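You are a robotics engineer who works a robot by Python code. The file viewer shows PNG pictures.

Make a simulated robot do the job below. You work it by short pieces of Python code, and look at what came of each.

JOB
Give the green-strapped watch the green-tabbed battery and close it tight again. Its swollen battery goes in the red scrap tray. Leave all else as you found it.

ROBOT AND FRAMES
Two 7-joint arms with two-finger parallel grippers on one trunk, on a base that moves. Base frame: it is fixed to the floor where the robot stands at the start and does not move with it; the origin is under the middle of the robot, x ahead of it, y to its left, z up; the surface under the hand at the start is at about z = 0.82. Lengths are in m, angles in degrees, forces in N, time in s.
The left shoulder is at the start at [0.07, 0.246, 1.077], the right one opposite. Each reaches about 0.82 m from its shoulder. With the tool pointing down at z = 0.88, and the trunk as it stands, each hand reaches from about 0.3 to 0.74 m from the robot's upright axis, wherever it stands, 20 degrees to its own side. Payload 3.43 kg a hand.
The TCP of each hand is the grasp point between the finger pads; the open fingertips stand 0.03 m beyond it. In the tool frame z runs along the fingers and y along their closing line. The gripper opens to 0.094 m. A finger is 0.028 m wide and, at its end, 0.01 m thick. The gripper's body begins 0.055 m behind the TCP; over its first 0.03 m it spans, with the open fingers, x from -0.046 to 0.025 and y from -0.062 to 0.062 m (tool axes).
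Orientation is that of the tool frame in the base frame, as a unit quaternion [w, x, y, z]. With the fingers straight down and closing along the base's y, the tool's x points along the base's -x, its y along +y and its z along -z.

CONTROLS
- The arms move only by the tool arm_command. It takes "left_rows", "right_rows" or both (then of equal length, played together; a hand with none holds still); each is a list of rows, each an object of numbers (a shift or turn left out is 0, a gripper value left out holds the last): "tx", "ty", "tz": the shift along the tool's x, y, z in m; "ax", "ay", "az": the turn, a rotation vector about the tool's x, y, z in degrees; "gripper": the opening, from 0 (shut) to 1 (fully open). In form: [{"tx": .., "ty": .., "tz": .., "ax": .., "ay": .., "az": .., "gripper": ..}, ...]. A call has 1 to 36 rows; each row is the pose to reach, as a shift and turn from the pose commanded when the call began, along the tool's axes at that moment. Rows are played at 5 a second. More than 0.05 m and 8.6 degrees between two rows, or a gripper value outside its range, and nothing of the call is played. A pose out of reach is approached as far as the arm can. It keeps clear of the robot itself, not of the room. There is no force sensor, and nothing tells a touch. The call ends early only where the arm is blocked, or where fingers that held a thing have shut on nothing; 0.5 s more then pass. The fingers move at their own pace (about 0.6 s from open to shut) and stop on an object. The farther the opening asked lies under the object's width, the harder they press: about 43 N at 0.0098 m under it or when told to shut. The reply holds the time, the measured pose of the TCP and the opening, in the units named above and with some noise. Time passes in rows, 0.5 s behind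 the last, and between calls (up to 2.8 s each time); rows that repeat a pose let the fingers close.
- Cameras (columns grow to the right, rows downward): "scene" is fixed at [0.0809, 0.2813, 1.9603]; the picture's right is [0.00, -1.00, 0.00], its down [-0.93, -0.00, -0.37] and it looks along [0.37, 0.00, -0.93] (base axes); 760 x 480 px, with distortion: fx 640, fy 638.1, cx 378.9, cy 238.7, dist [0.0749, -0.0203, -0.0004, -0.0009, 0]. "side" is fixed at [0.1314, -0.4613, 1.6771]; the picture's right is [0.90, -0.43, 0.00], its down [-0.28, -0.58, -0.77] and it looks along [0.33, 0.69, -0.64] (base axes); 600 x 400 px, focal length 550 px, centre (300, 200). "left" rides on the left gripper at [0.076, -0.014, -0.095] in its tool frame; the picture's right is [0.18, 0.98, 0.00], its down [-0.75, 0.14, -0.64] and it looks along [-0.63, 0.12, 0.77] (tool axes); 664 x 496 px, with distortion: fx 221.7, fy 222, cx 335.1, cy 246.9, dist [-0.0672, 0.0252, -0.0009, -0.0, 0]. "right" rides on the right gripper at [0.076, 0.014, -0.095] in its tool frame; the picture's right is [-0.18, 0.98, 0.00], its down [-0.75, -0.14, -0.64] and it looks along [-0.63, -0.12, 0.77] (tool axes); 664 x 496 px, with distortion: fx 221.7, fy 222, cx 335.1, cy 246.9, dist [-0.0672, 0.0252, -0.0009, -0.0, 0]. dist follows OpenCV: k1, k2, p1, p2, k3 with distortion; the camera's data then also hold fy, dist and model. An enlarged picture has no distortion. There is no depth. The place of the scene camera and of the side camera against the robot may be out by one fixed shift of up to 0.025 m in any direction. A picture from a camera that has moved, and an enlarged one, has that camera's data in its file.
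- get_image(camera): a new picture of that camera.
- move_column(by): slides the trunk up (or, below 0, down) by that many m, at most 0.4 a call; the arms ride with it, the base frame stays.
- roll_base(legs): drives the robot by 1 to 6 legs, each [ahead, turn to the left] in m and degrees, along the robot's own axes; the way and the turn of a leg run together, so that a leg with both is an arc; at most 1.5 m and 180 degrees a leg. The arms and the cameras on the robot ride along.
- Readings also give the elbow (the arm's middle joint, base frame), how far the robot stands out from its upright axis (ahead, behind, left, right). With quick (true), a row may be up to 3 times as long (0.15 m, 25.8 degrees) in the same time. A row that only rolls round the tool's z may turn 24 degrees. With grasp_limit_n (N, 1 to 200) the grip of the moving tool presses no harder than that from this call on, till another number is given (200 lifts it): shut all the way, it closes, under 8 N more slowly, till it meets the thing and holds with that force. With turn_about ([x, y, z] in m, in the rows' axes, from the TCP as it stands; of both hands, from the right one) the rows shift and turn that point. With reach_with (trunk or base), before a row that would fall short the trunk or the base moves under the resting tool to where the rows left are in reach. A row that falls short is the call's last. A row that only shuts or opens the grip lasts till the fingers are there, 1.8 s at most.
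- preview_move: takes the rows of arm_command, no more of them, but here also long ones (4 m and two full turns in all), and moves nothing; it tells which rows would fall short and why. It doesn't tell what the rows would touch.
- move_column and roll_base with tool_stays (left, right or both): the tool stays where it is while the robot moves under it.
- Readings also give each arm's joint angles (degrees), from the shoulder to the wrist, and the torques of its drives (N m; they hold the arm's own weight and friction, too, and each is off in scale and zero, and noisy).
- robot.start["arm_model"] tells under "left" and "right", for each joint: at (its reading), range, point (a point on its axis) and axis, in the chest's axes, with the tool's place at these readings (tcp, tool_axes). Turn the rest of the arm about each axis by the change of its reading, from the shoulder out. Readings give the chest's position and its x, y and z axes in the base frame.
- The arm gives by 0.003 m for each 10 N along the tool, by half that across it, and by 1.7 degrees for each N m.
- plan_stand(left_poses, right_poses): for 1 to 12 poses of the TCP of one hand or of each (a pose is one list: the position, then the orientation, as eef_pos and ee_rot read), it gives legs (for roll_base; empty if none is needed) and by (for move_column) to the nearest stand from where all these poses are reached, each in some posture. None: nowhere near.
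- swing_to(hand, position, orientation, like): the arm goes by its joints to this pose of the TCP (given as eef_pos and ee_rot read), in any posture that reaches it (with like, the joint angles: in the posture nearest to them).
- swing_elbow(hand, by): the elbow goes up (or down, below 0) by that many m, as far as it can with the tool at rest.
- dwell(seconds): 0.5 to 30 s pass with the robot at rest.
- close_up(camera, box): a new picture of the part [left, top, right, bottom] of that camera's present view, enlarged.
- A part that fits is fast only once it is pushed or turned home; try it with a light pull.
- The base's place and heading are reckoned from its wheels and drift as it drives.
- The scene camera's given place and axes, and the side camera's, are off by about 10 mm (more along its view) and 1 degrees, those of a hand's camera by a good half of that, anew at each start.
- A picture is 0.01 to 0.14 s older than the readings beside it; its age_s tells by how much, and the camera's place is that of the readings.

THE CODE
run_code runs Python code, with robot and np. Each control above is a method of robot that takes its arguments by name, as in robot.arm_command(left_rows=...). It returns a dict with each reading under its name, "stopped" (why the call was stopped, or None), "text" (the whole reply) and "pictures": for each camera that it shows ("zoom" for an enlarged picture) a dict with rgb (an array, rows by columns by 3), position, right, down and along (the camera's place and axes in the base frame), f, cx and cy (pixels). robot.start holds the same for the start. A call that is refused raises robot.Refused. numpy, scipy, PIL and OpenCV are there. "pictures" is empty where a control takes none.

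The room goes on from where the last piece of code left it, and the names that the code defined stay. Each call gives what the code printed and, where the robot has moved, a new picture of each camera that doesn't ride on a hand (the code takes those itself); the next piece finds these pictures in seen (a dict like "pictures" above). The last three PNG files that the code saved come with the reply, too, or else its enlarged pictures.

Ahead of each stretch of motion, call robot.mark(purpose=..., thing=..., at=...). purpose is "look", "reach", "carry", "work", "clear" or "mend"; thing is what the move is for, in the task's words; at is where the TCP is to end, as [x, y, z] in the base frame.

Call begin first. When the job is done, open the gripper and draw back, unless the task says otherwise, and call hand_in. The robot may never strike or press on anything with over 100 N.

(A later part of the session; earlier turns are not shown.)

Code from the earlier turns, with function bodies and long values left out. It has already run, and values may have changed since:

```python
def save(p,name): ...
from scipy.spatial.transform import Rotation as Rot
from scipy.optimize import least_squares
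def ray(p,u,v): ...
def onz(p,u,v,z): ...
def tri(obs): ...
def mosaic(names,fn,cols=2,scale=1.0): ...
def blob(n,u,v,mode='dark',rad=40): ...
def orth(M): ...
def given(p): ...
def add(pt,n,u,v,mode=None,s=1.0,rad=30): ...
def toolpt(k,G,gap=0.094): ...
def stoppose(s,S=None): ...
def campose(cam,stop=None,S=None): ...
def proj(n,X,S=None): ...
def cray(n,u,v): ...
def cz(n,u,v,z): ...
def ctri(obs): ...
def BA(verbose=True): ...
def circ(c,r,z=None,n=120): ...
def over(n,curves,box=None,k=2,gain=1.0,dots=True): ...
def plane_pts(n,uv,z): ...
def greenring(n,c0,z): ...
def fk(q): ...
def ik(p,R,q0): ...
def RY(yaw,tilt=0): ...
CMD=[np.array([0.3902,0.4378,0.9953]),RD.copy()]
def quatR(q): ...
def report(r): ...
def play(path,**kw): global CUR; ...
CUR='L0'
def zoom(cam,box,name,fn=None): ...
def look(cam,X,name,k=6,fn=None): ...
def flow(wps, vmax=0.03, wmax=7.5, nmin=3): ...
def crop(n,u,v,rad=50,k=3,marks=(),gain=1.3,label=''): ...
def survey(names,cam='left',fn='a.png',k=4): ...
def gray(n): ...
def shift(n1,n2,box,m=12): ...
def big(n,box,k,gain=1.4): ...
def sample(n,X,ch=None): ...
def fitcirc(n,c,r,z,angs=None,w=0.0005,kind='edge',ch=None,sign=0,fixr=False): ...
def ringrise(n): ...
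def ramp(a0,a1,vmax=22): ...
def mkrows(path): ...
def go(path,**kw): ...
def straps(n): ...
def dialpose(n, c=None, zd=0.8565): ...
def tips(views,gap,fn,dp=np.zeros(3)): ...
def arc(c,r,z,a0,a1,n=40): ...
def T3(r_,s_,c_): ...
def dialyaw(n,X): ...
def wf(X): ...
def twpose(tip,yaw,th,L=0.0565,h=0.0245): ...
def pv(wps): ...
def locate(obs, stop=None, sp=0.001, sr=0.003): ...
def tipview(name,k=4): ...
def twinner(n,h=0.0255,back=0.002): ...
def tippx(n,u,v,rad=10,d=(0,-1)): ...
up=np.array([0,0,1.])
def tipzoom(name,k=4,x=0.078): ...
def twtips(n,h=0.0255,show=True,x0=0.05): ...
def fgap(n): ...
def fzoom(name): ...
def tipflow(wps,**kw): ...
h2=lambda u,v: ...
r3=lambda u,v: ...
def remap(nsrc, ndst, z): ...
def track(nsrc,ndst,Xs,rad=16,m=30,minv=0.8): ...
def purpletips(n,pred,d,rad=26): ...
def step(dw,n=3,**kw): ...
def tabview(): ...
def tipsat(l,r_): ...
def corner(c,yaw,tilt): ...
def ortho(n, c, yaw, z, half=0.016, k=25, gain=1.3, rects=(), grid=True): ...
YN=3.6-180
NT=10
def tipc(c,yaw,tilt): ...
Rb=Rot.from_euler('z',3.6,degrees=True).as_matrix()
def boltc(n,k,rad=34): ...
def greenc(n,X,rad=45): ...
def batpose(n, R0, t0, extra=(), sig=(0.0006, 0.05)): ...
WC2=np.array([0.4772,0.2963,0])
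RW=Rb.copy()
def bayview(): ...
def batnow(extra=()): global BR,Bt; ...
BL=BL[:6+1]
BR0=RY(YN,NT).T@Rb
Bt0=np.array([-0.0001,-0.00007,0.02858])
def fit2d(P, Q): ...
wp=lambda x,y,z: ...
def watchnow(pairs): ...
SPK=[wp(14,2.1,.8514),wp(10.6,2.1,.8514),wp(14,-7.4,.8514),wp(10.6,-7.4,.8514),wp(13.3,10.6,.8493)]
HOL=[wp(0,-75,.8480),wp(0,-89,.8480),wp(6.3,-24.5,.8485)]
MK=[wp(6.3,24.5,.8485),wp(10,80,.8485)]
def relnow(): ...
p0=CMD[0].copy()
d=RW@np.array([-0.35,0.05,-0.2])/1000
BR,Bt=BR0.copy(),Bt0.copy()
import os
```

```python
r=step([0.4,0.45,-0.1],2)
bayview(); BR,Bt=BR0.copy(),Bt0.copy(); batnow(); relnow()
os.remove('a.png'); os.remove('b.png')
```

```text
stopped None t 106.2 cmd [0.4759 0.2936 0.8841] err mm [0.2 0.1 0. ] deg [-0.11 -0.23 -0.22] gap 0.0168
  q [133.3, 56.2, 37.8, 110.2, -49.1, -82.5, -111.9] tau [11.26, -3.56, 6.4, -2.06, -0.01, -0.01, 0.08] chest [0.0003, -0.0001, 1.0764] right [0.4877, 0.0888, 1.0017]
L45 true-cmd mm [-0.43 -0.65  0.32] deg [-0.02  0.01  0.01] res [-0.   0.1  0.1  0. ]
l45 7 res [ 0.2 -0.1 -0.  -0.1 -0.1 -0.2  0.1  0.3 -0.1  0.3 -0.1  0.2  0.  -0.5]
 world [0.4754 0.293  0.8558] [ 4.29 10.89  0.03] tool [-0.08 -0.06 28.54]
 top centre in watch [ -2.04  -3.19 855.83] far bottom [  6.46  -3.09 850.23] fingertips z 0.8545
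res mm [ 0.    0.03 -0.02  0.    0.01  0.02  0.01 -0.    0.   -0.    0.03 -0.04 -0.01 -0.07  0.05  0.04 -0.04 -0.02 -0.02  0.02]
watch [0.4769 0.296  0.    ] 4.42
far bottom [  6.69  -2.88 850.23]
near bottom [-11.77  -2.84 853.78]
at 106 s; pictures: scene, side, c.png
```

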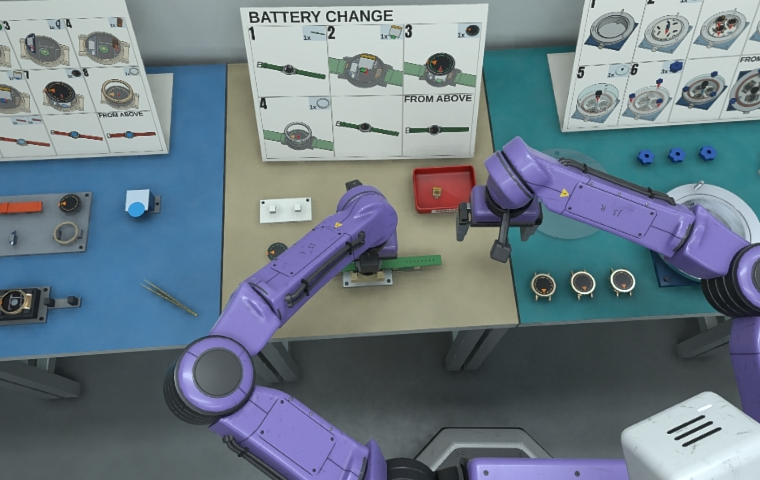

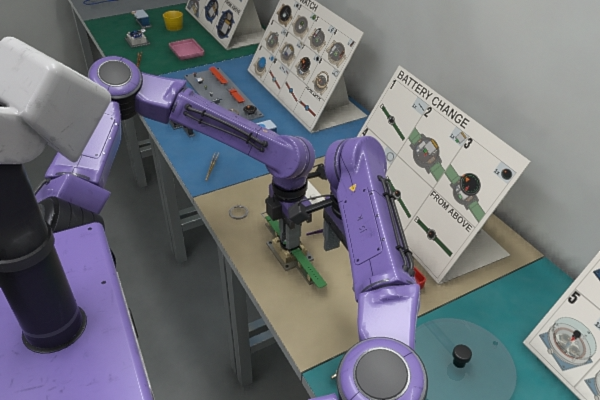

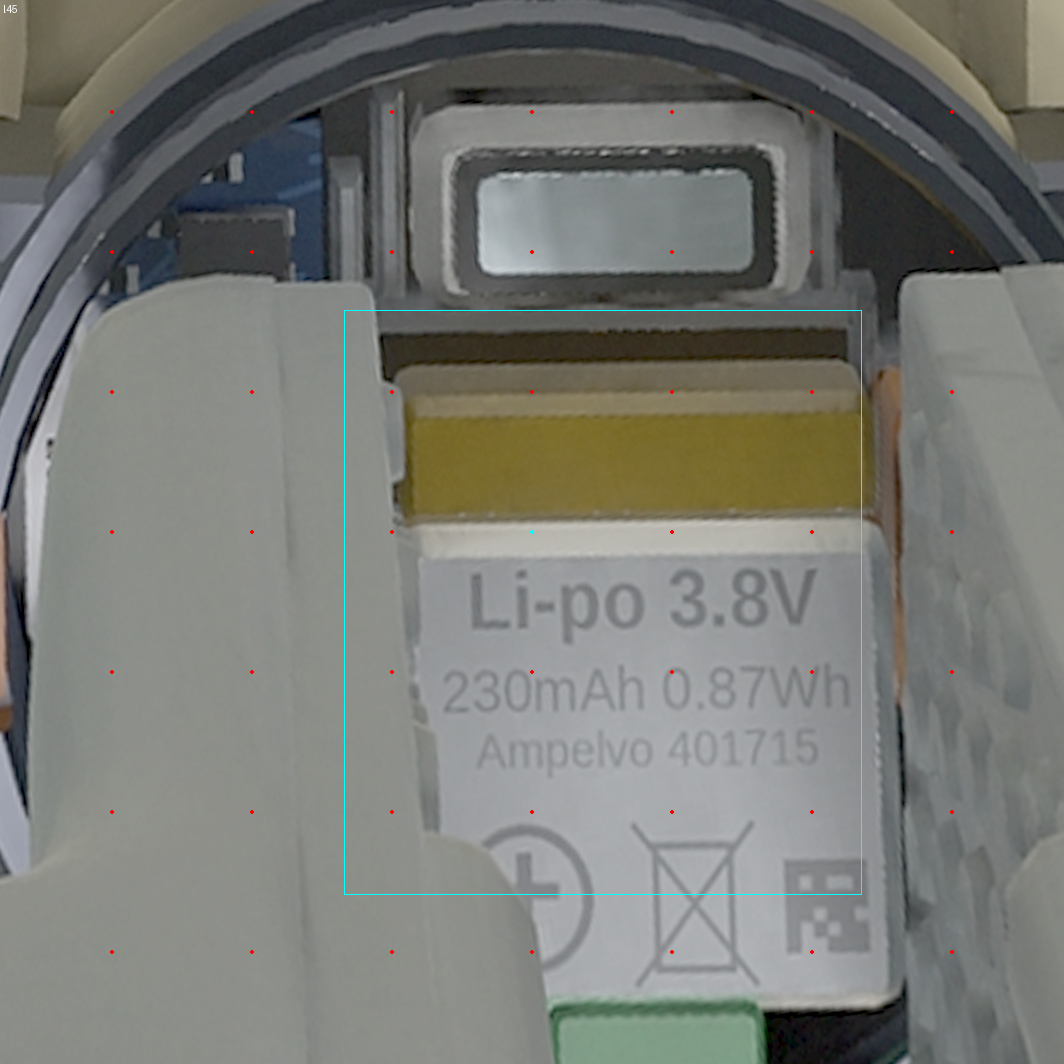

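```python
r=step([0.25,0.3,-0.15],1)
bayview(); BR,Bt=BR0.copy(),Bt0.copy(); batnow(); relnow()
os.remove('a.png'); os.remove('b.png')
```

```text
stopped None t 106.8 cmd [0.4761 0.2939 0.8839] err mm [ 0.7 -0.9 -0.4] deg [-0.11 -0.23 -0.22] gap 0.0168
  q [133.1, 56.0, 37.8, 109.9, -49.0, -82.5, -112.1] tau [11.22, -3.59, 6.58, -2.56, -0.06, 0.04, 0.07] chest [0.0004, -0.0001, 1.0764] right [0.4877, 0.0888, 1.0017]
L46 true-cmd mm [ 0.26 -0.81  0.16] deg [-0.02 -0.01  0.  ] res [-0.   0.   0.1 -0. ]
l46 6 res [ 0.  -0.   0.1  0.  -0.1 -0.  -0.  -0.1  0.   0.   0.   0.1]
 world [0.4763 0.2931 0.8555] [ 4.31 10.04 -0.23] tool [-0.08 -0.05 28.55]
 top centre in watch [ -1.09  -3.11 855.52] far bottom [  7.48  -3.02 850.04] fingertips z 0.8542
res mm [-0.01  0.01 -0.   -0.01  0.01  0.03 -0.01 -0.02  0.02 -0.01  0.02 -0.06 -0.01  0.02 -0.01  0.03]
watch [0.4769 0.296  0.    ] 4.39
far bottom [  7.73  -2.81 850.04]
near bottom [-10.78  -2.78 853.32]
at 107 s; pictures: scene, side, c.png
```

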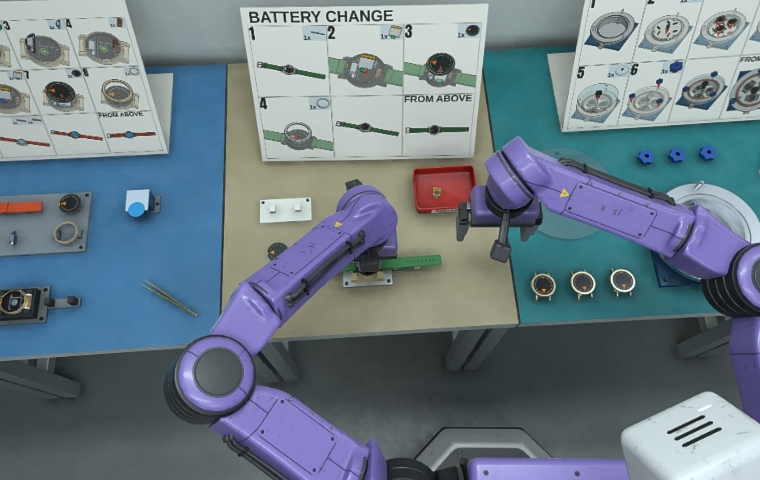

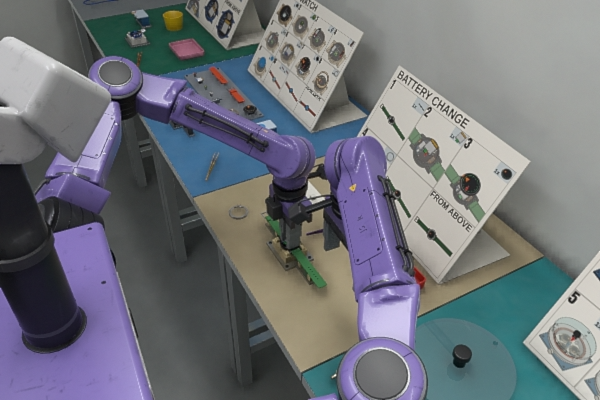

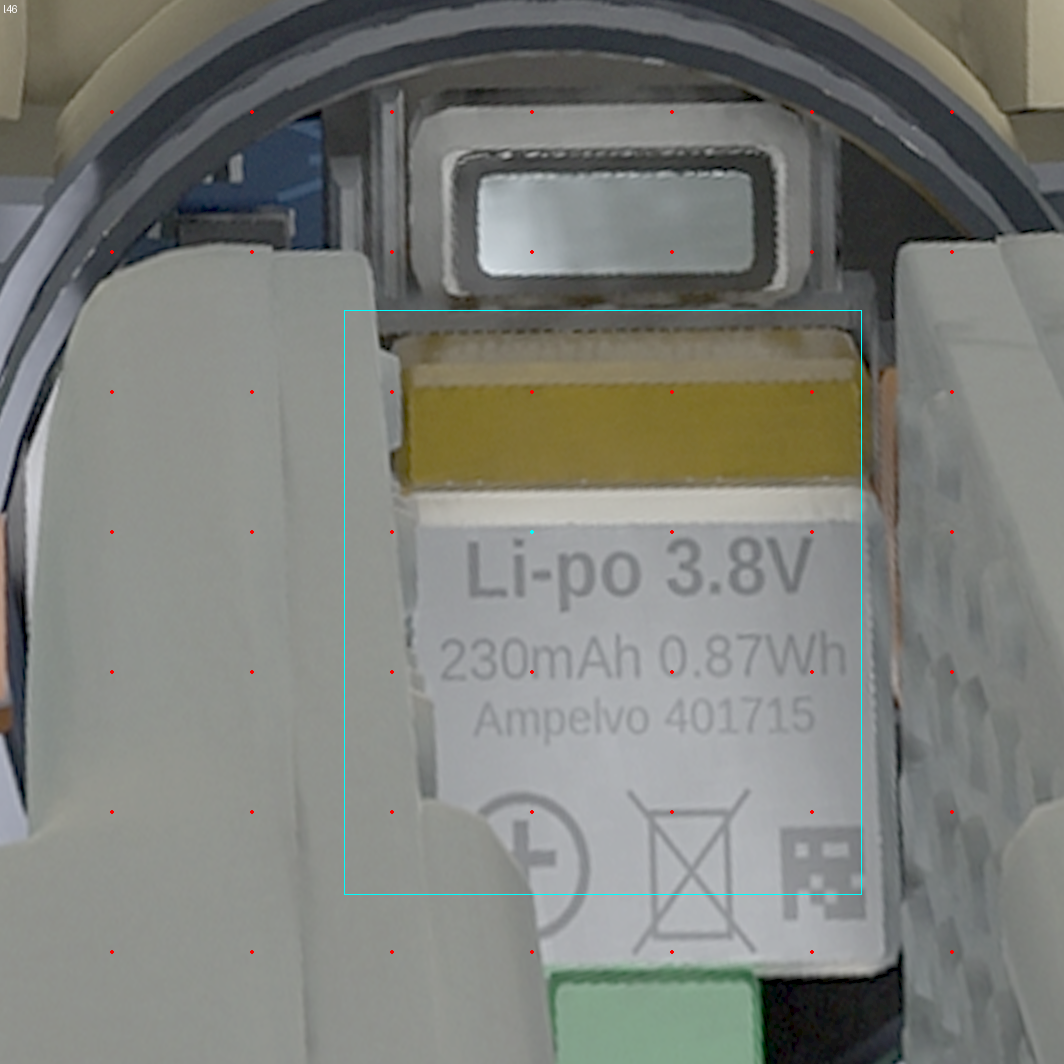

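```python
import inspect
print(CMD)
bayview(); BR,Bt=BR0.copy(),Bt0.copy(); batnow(); relnow()
```

```text
[array([0.4761, 0.2939, 0.8839]), array([[ 0.9971,  0.0758,  0.    ],
       [ 0.0758, -0.9971,  0.    ],
       [ 0.    ,  0.    , -1.    ]])]
L46 true-cmd mm [ 0.28 -0.81  0.18] deg [-0.02 -0.01  0.01] res [-0.   0.1  0.1 -0.1]
l46 6 res [ 0.   0.1  0.1 -0.1 -0.1  0.  -0.  -0.   0.   0.   0.  -0. ]
 world [0.4763 0.2931 0.8555] [ 4.32  9.98 -0.16] tool [-0.07 -0.05 28.55]
 top centre in watch [ -1.07  -3.11 855.54] far bottom [  7.51  -3.01 850.07] fingertips z 0.8542
res mm [-0.02  0.03 -0.01  0.01 -0.02  0.01  0.01 -0.    0.01  0.    0.04 -0.04 -0.   -0.06  0.    0.05]
watch [0.4769 0.296  0.    ] 4.39
far bottom [  7.75  -2.82 850.07]
near bottom [-10.77  -2.8  853.32]
at 107 s; pictures: a.png, b.png, c.png
```

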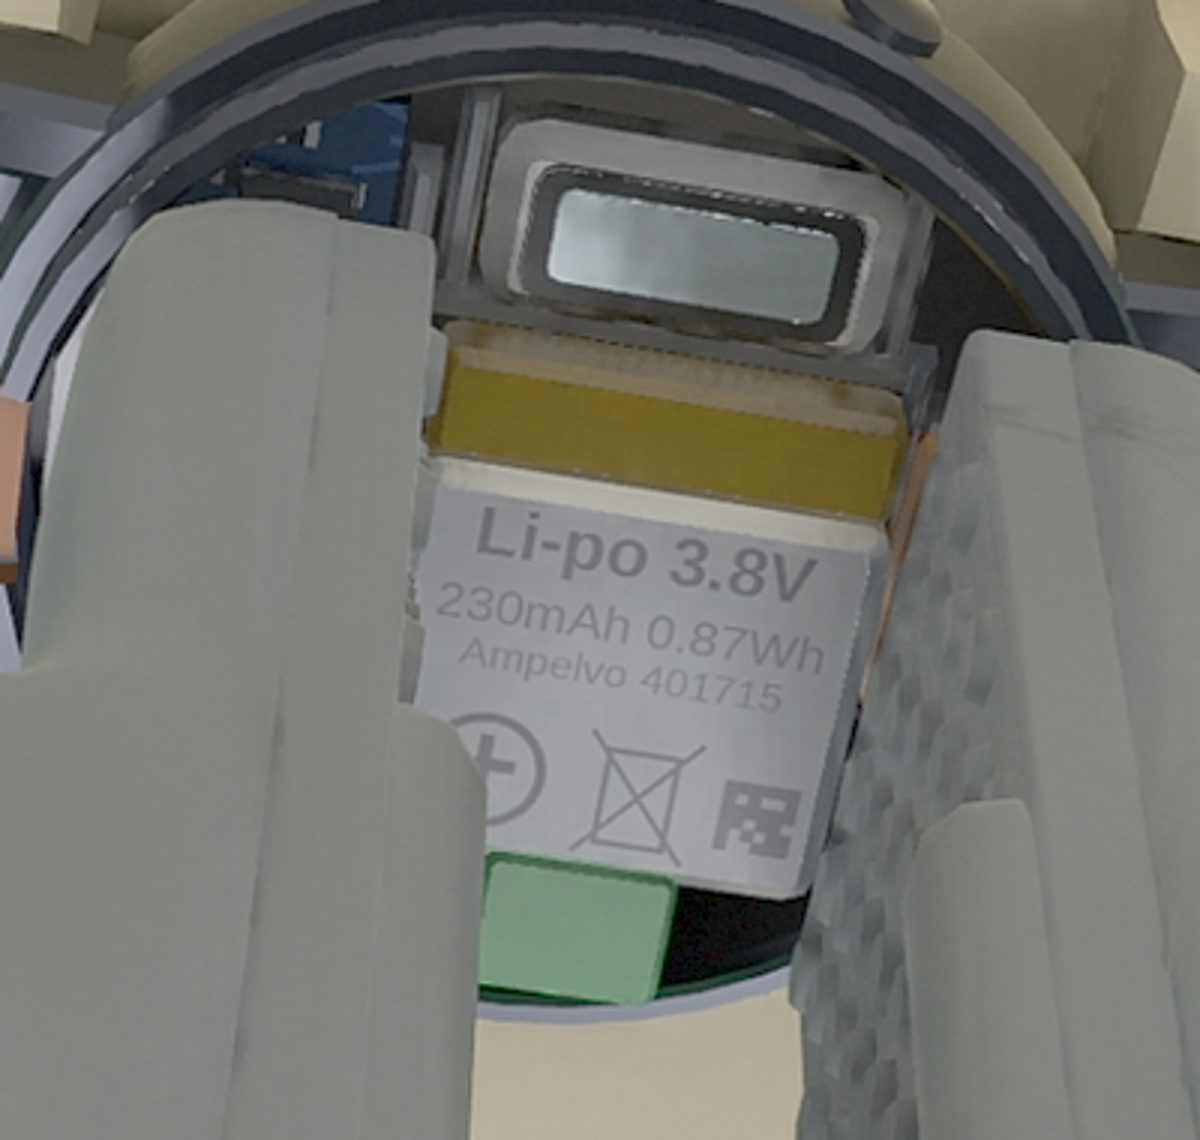

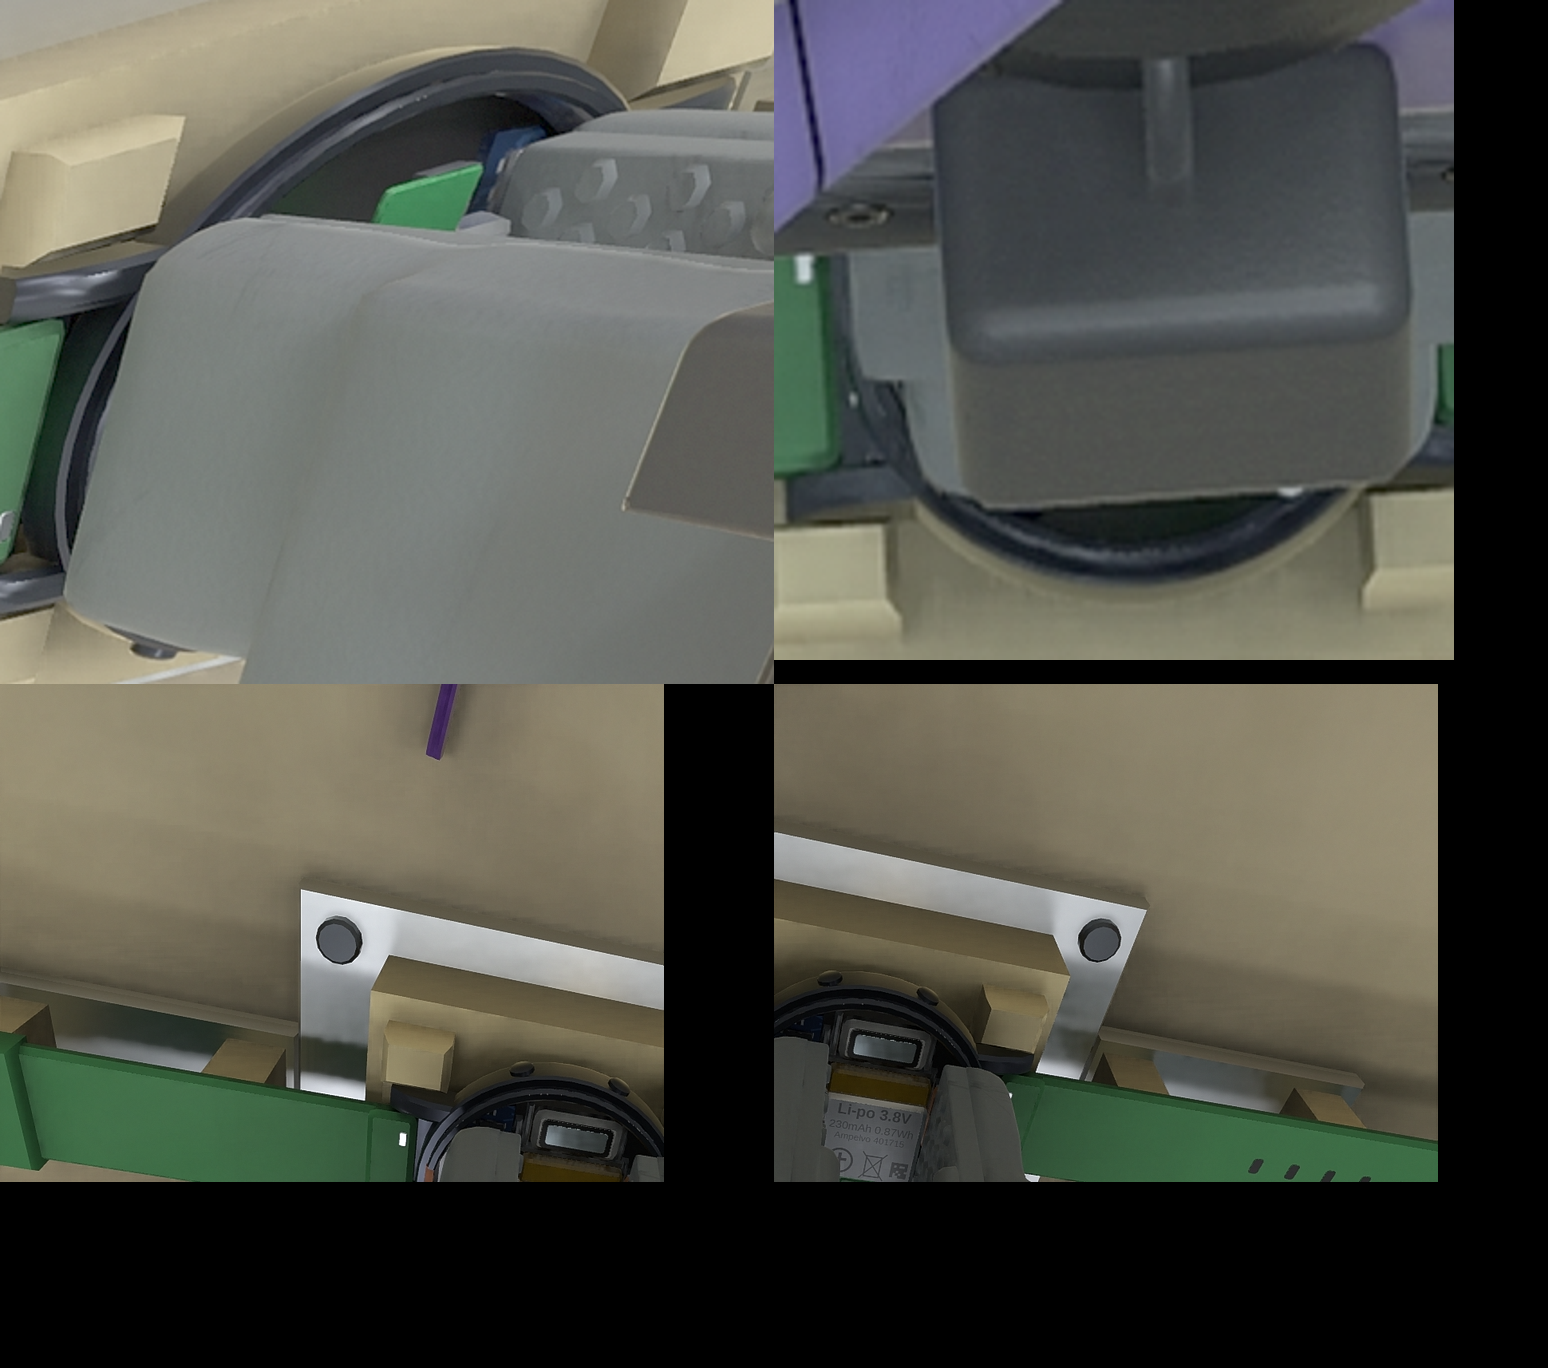

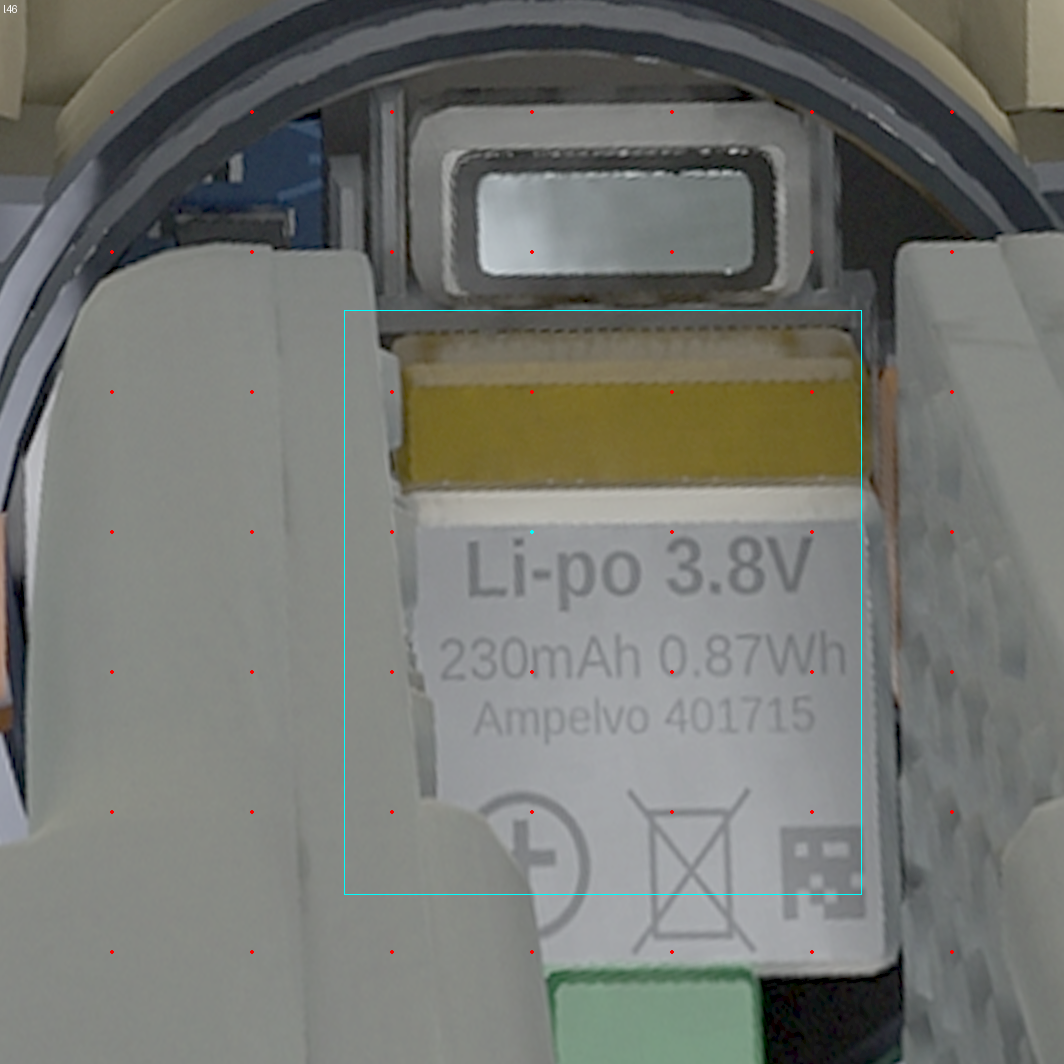

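```python
robot.mark(purpose='carry',thing='green-tabbed battery',at=list(CMD[0]+RW@np.array([-0.7,0.4,0])/1000))
r=step([-0.7,0.4,0.0],3); bayview(); BR,Bt=BR0.copy(),Bt0.copy(); batnow(); relnow()
```

```text
stopped None t 107.4 cmd [0.4754 0.2943 0.8839] err mm [ 0.4  0.1 -0.1] deg [-0.1  -0.35 -0.22] gap 0.0168
  q [133.3, 56.3, 37.7, 110.1, -49.2, -82.5, -112.1] tau [11.44, -3.23, 5.99, -2.12, -0.01, -0.05, 0.08] chest [0.0003, -0.0001, 1.0764] right [0.4877, 0.0888, 1.0017]
L47 true-cmd mm [ 0.39 -0.19  0.13] deg [-0.01 -0.01  0.  ] res [-0.1 -0.   0.1 -0. ]
l47 6 res [ 0.  -0.   0.   0.  -0.  -0.   0.  -0.1  0.   0.  -0.1  0.1]
 world [0.4757 0.2941 0.8555] [ 4.22 10.1  -0.06] tool [-0.1  -0.05 28.57]
 top centre in watch [ -1.64  -2.09 855.46] far bottom [  6.93  -2.   849.98] fingertips z 0.8541
res mm [ 0.01 -0.   -0.02  0.02  0.05  0.03 -0.03  0.    0.01  0.   -0.   -0.02 -0.01 -0.01 -0.04 -0.02  0.09 -0.  ]
watch [0.4766 0.2964 0.    ] 4.32
far bottom [  7.46  -2.21 849.98]
near bottom [-11.05  -2.17 853.27]
at 107 s; pictures: scene, side, a.png, b.png, c.png
```

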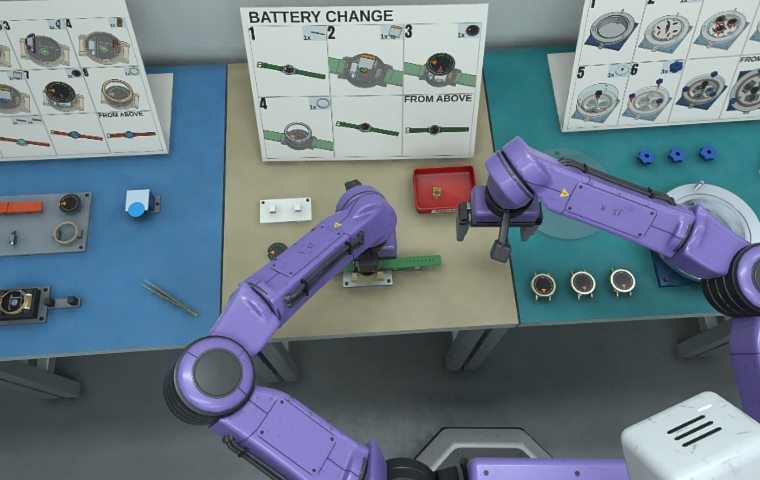

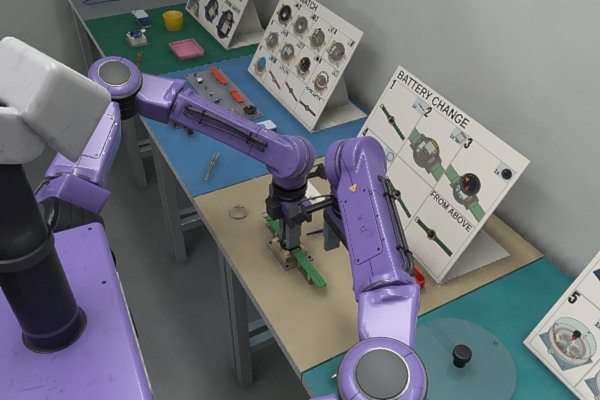

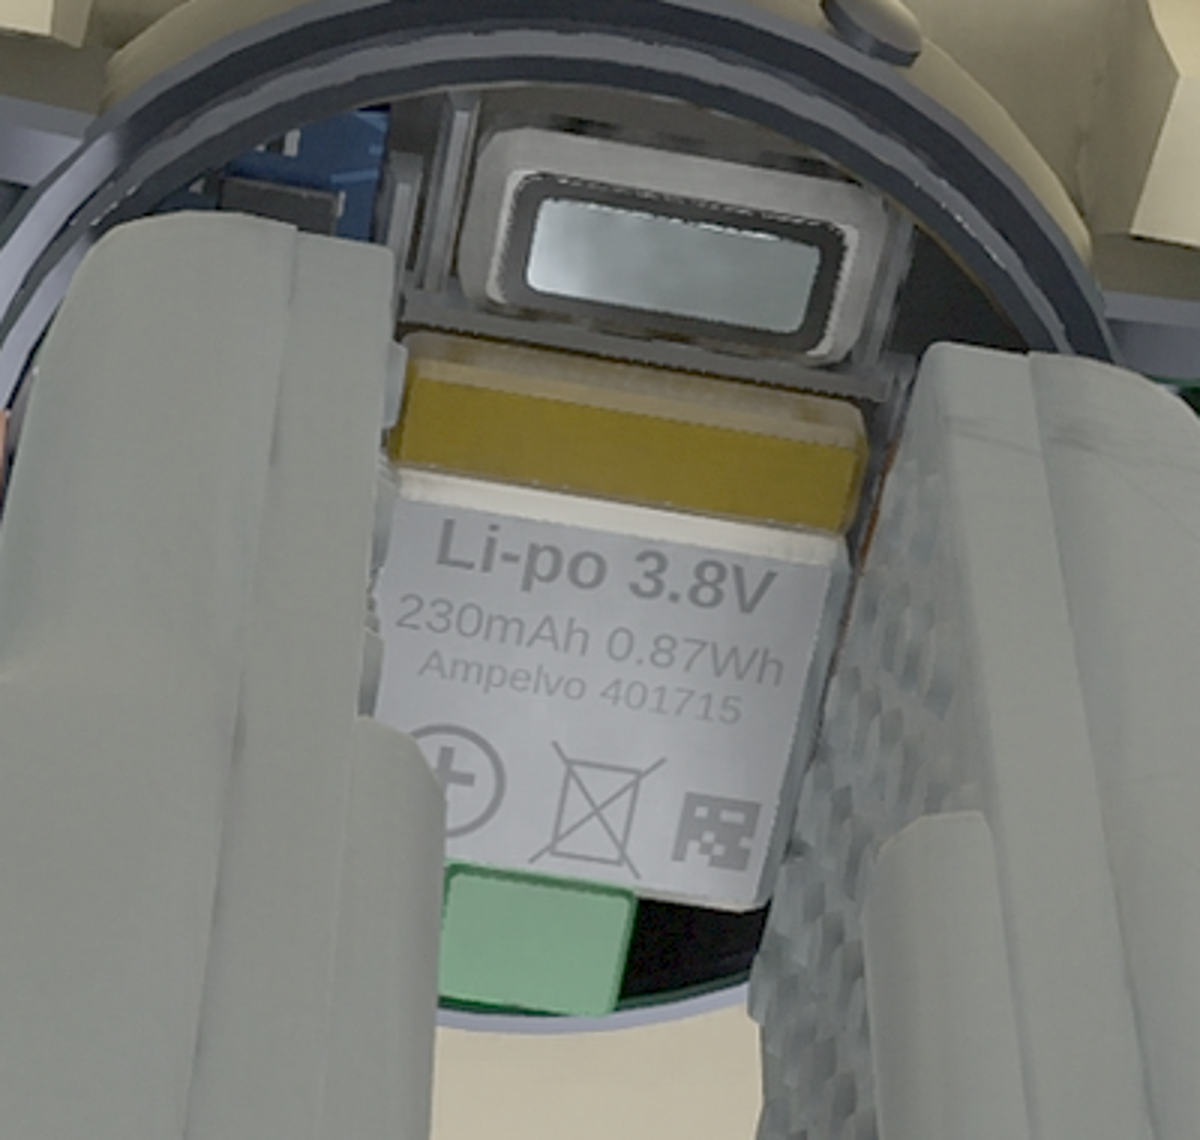

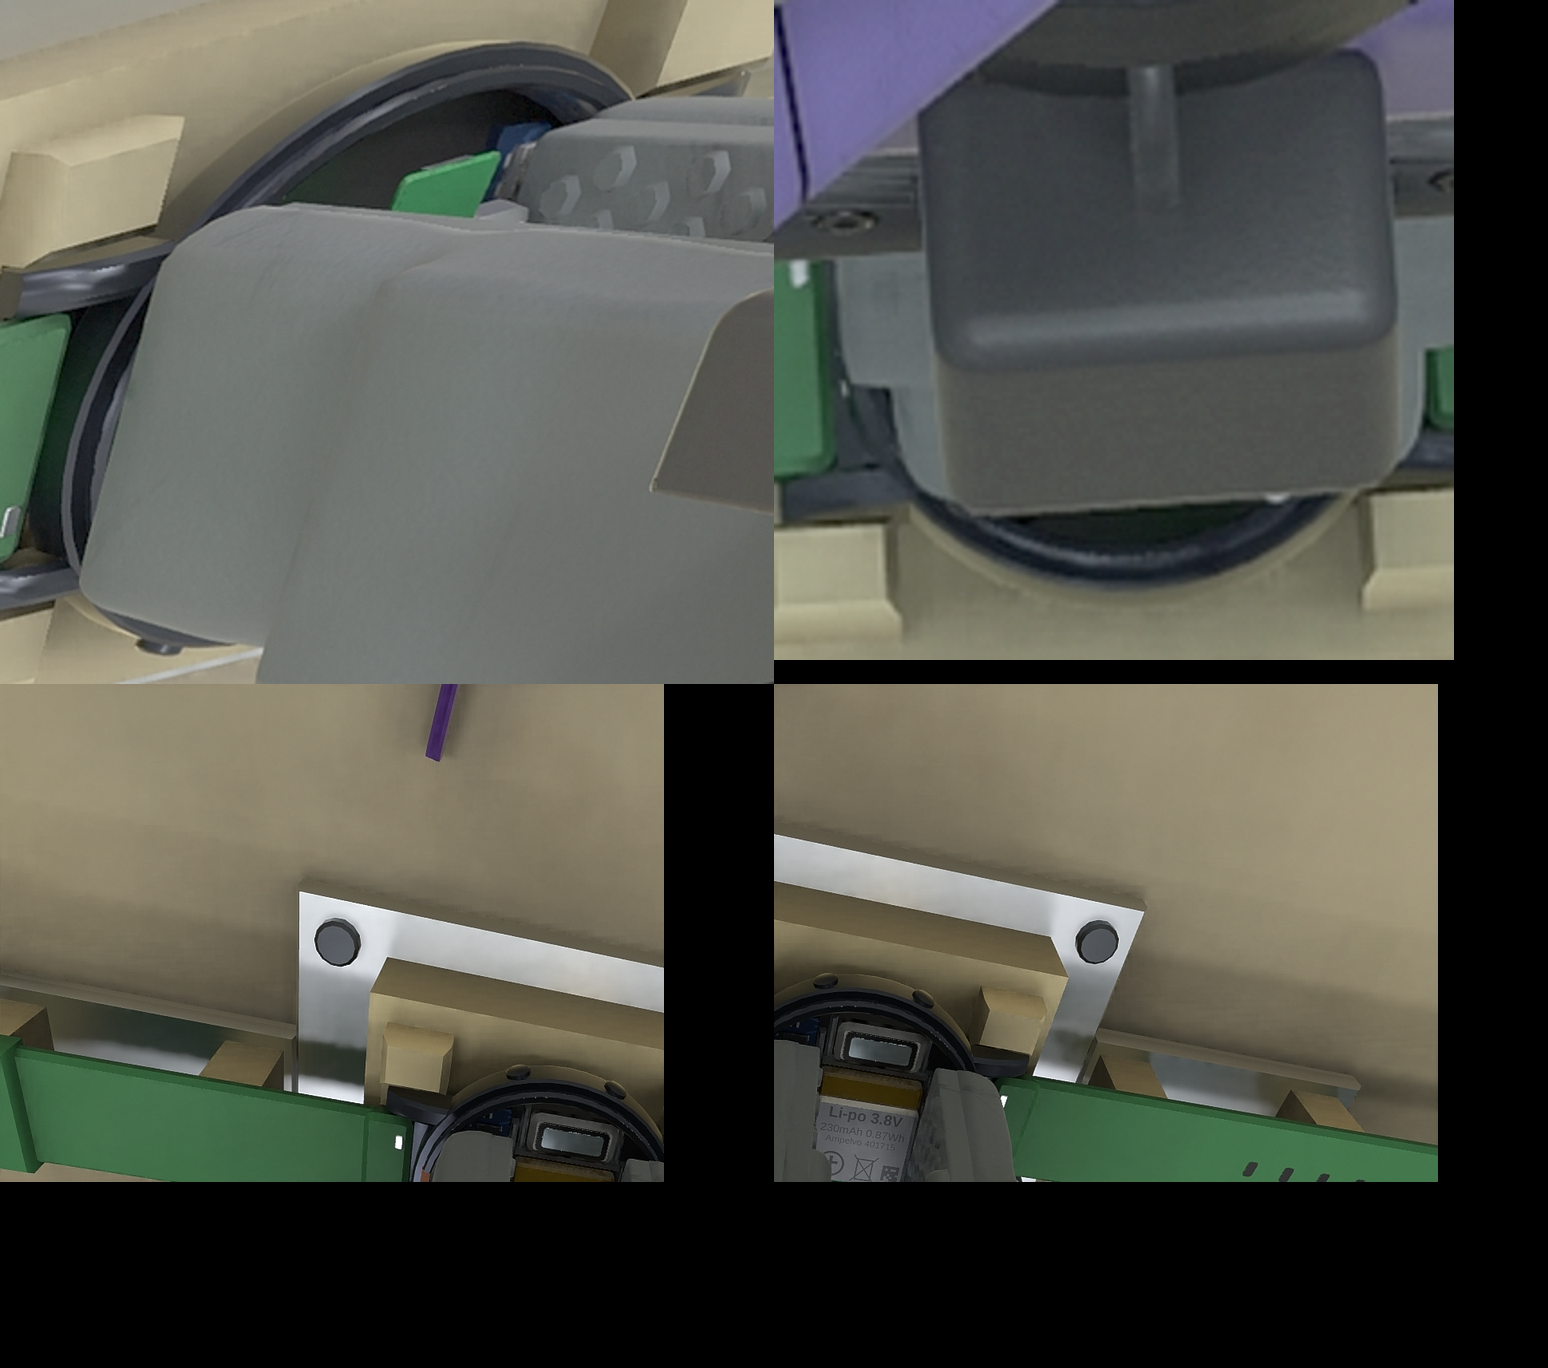

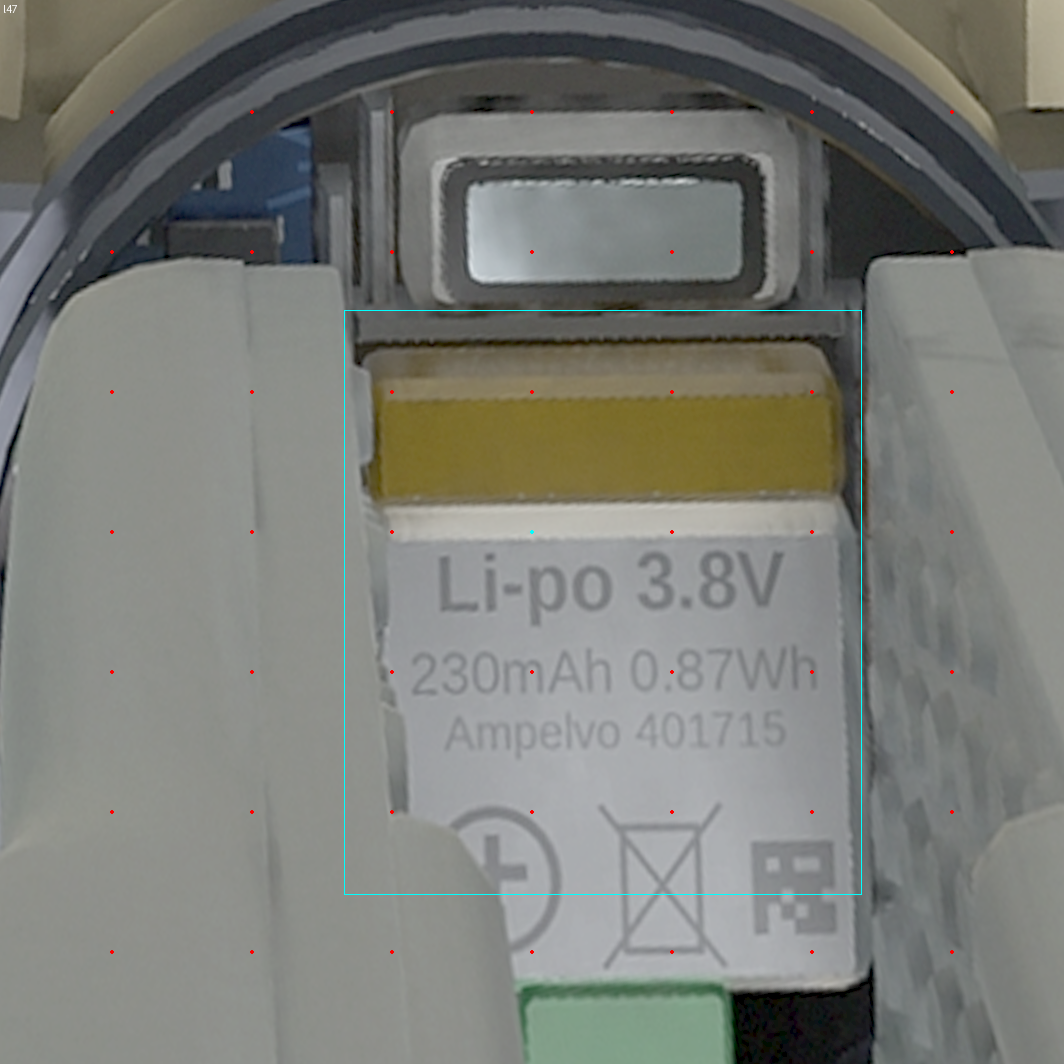

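```python
robot.mark(purpose='carry',thing='green-tabbed battery',at=list(CMD[0]+RW@np.array([-0.5,-0.05,0.4])/1000))
r=step([-0.5,-0.05,0.4],2); bayview(); BR,Bt=BR0.copy(),Bt0.copy(); batnow(); relnow()
```

```text
stopped None t 108.0 cmd [0.4749 0.2942 0.8843] err mm [-0.9  0.2 -0.1] deg [ 0.01 -0.34 -0.22] gap 0.0168
  q [133.5, 56.3, 37.7, 110.3, -49.1, -82.6, -111.9] tau [11.57, -3.04, 6.23, -2.19, 0.08, -0.02, 0.12] chest [0.0004, -0.0001, 1.0764] right [0.4877, 0.0888, 1.0017]
L48 true-cmd mm [ 0.06 -0.72  0.53] deg [-0.02 -0.01 -0.  ] res [-0.1  0.   0.2  0. ]
l48 7 res [ 0.1 -0.  -0.1  0.  -0.1 -0.1  0.1  0.  -0.   0.1 -0.1  0.1 -0.  -0.1]
 world [0.4749 0.2935 0.8563] [ 4.35 10.29 -0.23] tool [-0.09 -0.06 28.55]
 top centre in watch [ -2.49  -2.65 856.29] far bottom [  6.06  -2.55 850.78] fingertips z 0.8549
res mm [ 0.01  0.01 -0.01  0.01  0.01  0.03 -0.03 -0.03 -0.   -0.01 -0.03  0.02  0.03  0.01 -0.07  0.02  0.06 -0.12  0.06  0.  ]
watch [0.4766 0.2964 0.    ] 4.26
far bottom [  6.6   -2.8  850.78]
near bottom [-11.9   -2.82 854.13]
at 108 s; pictures: scene, side, a.png, b.png, c.png
```

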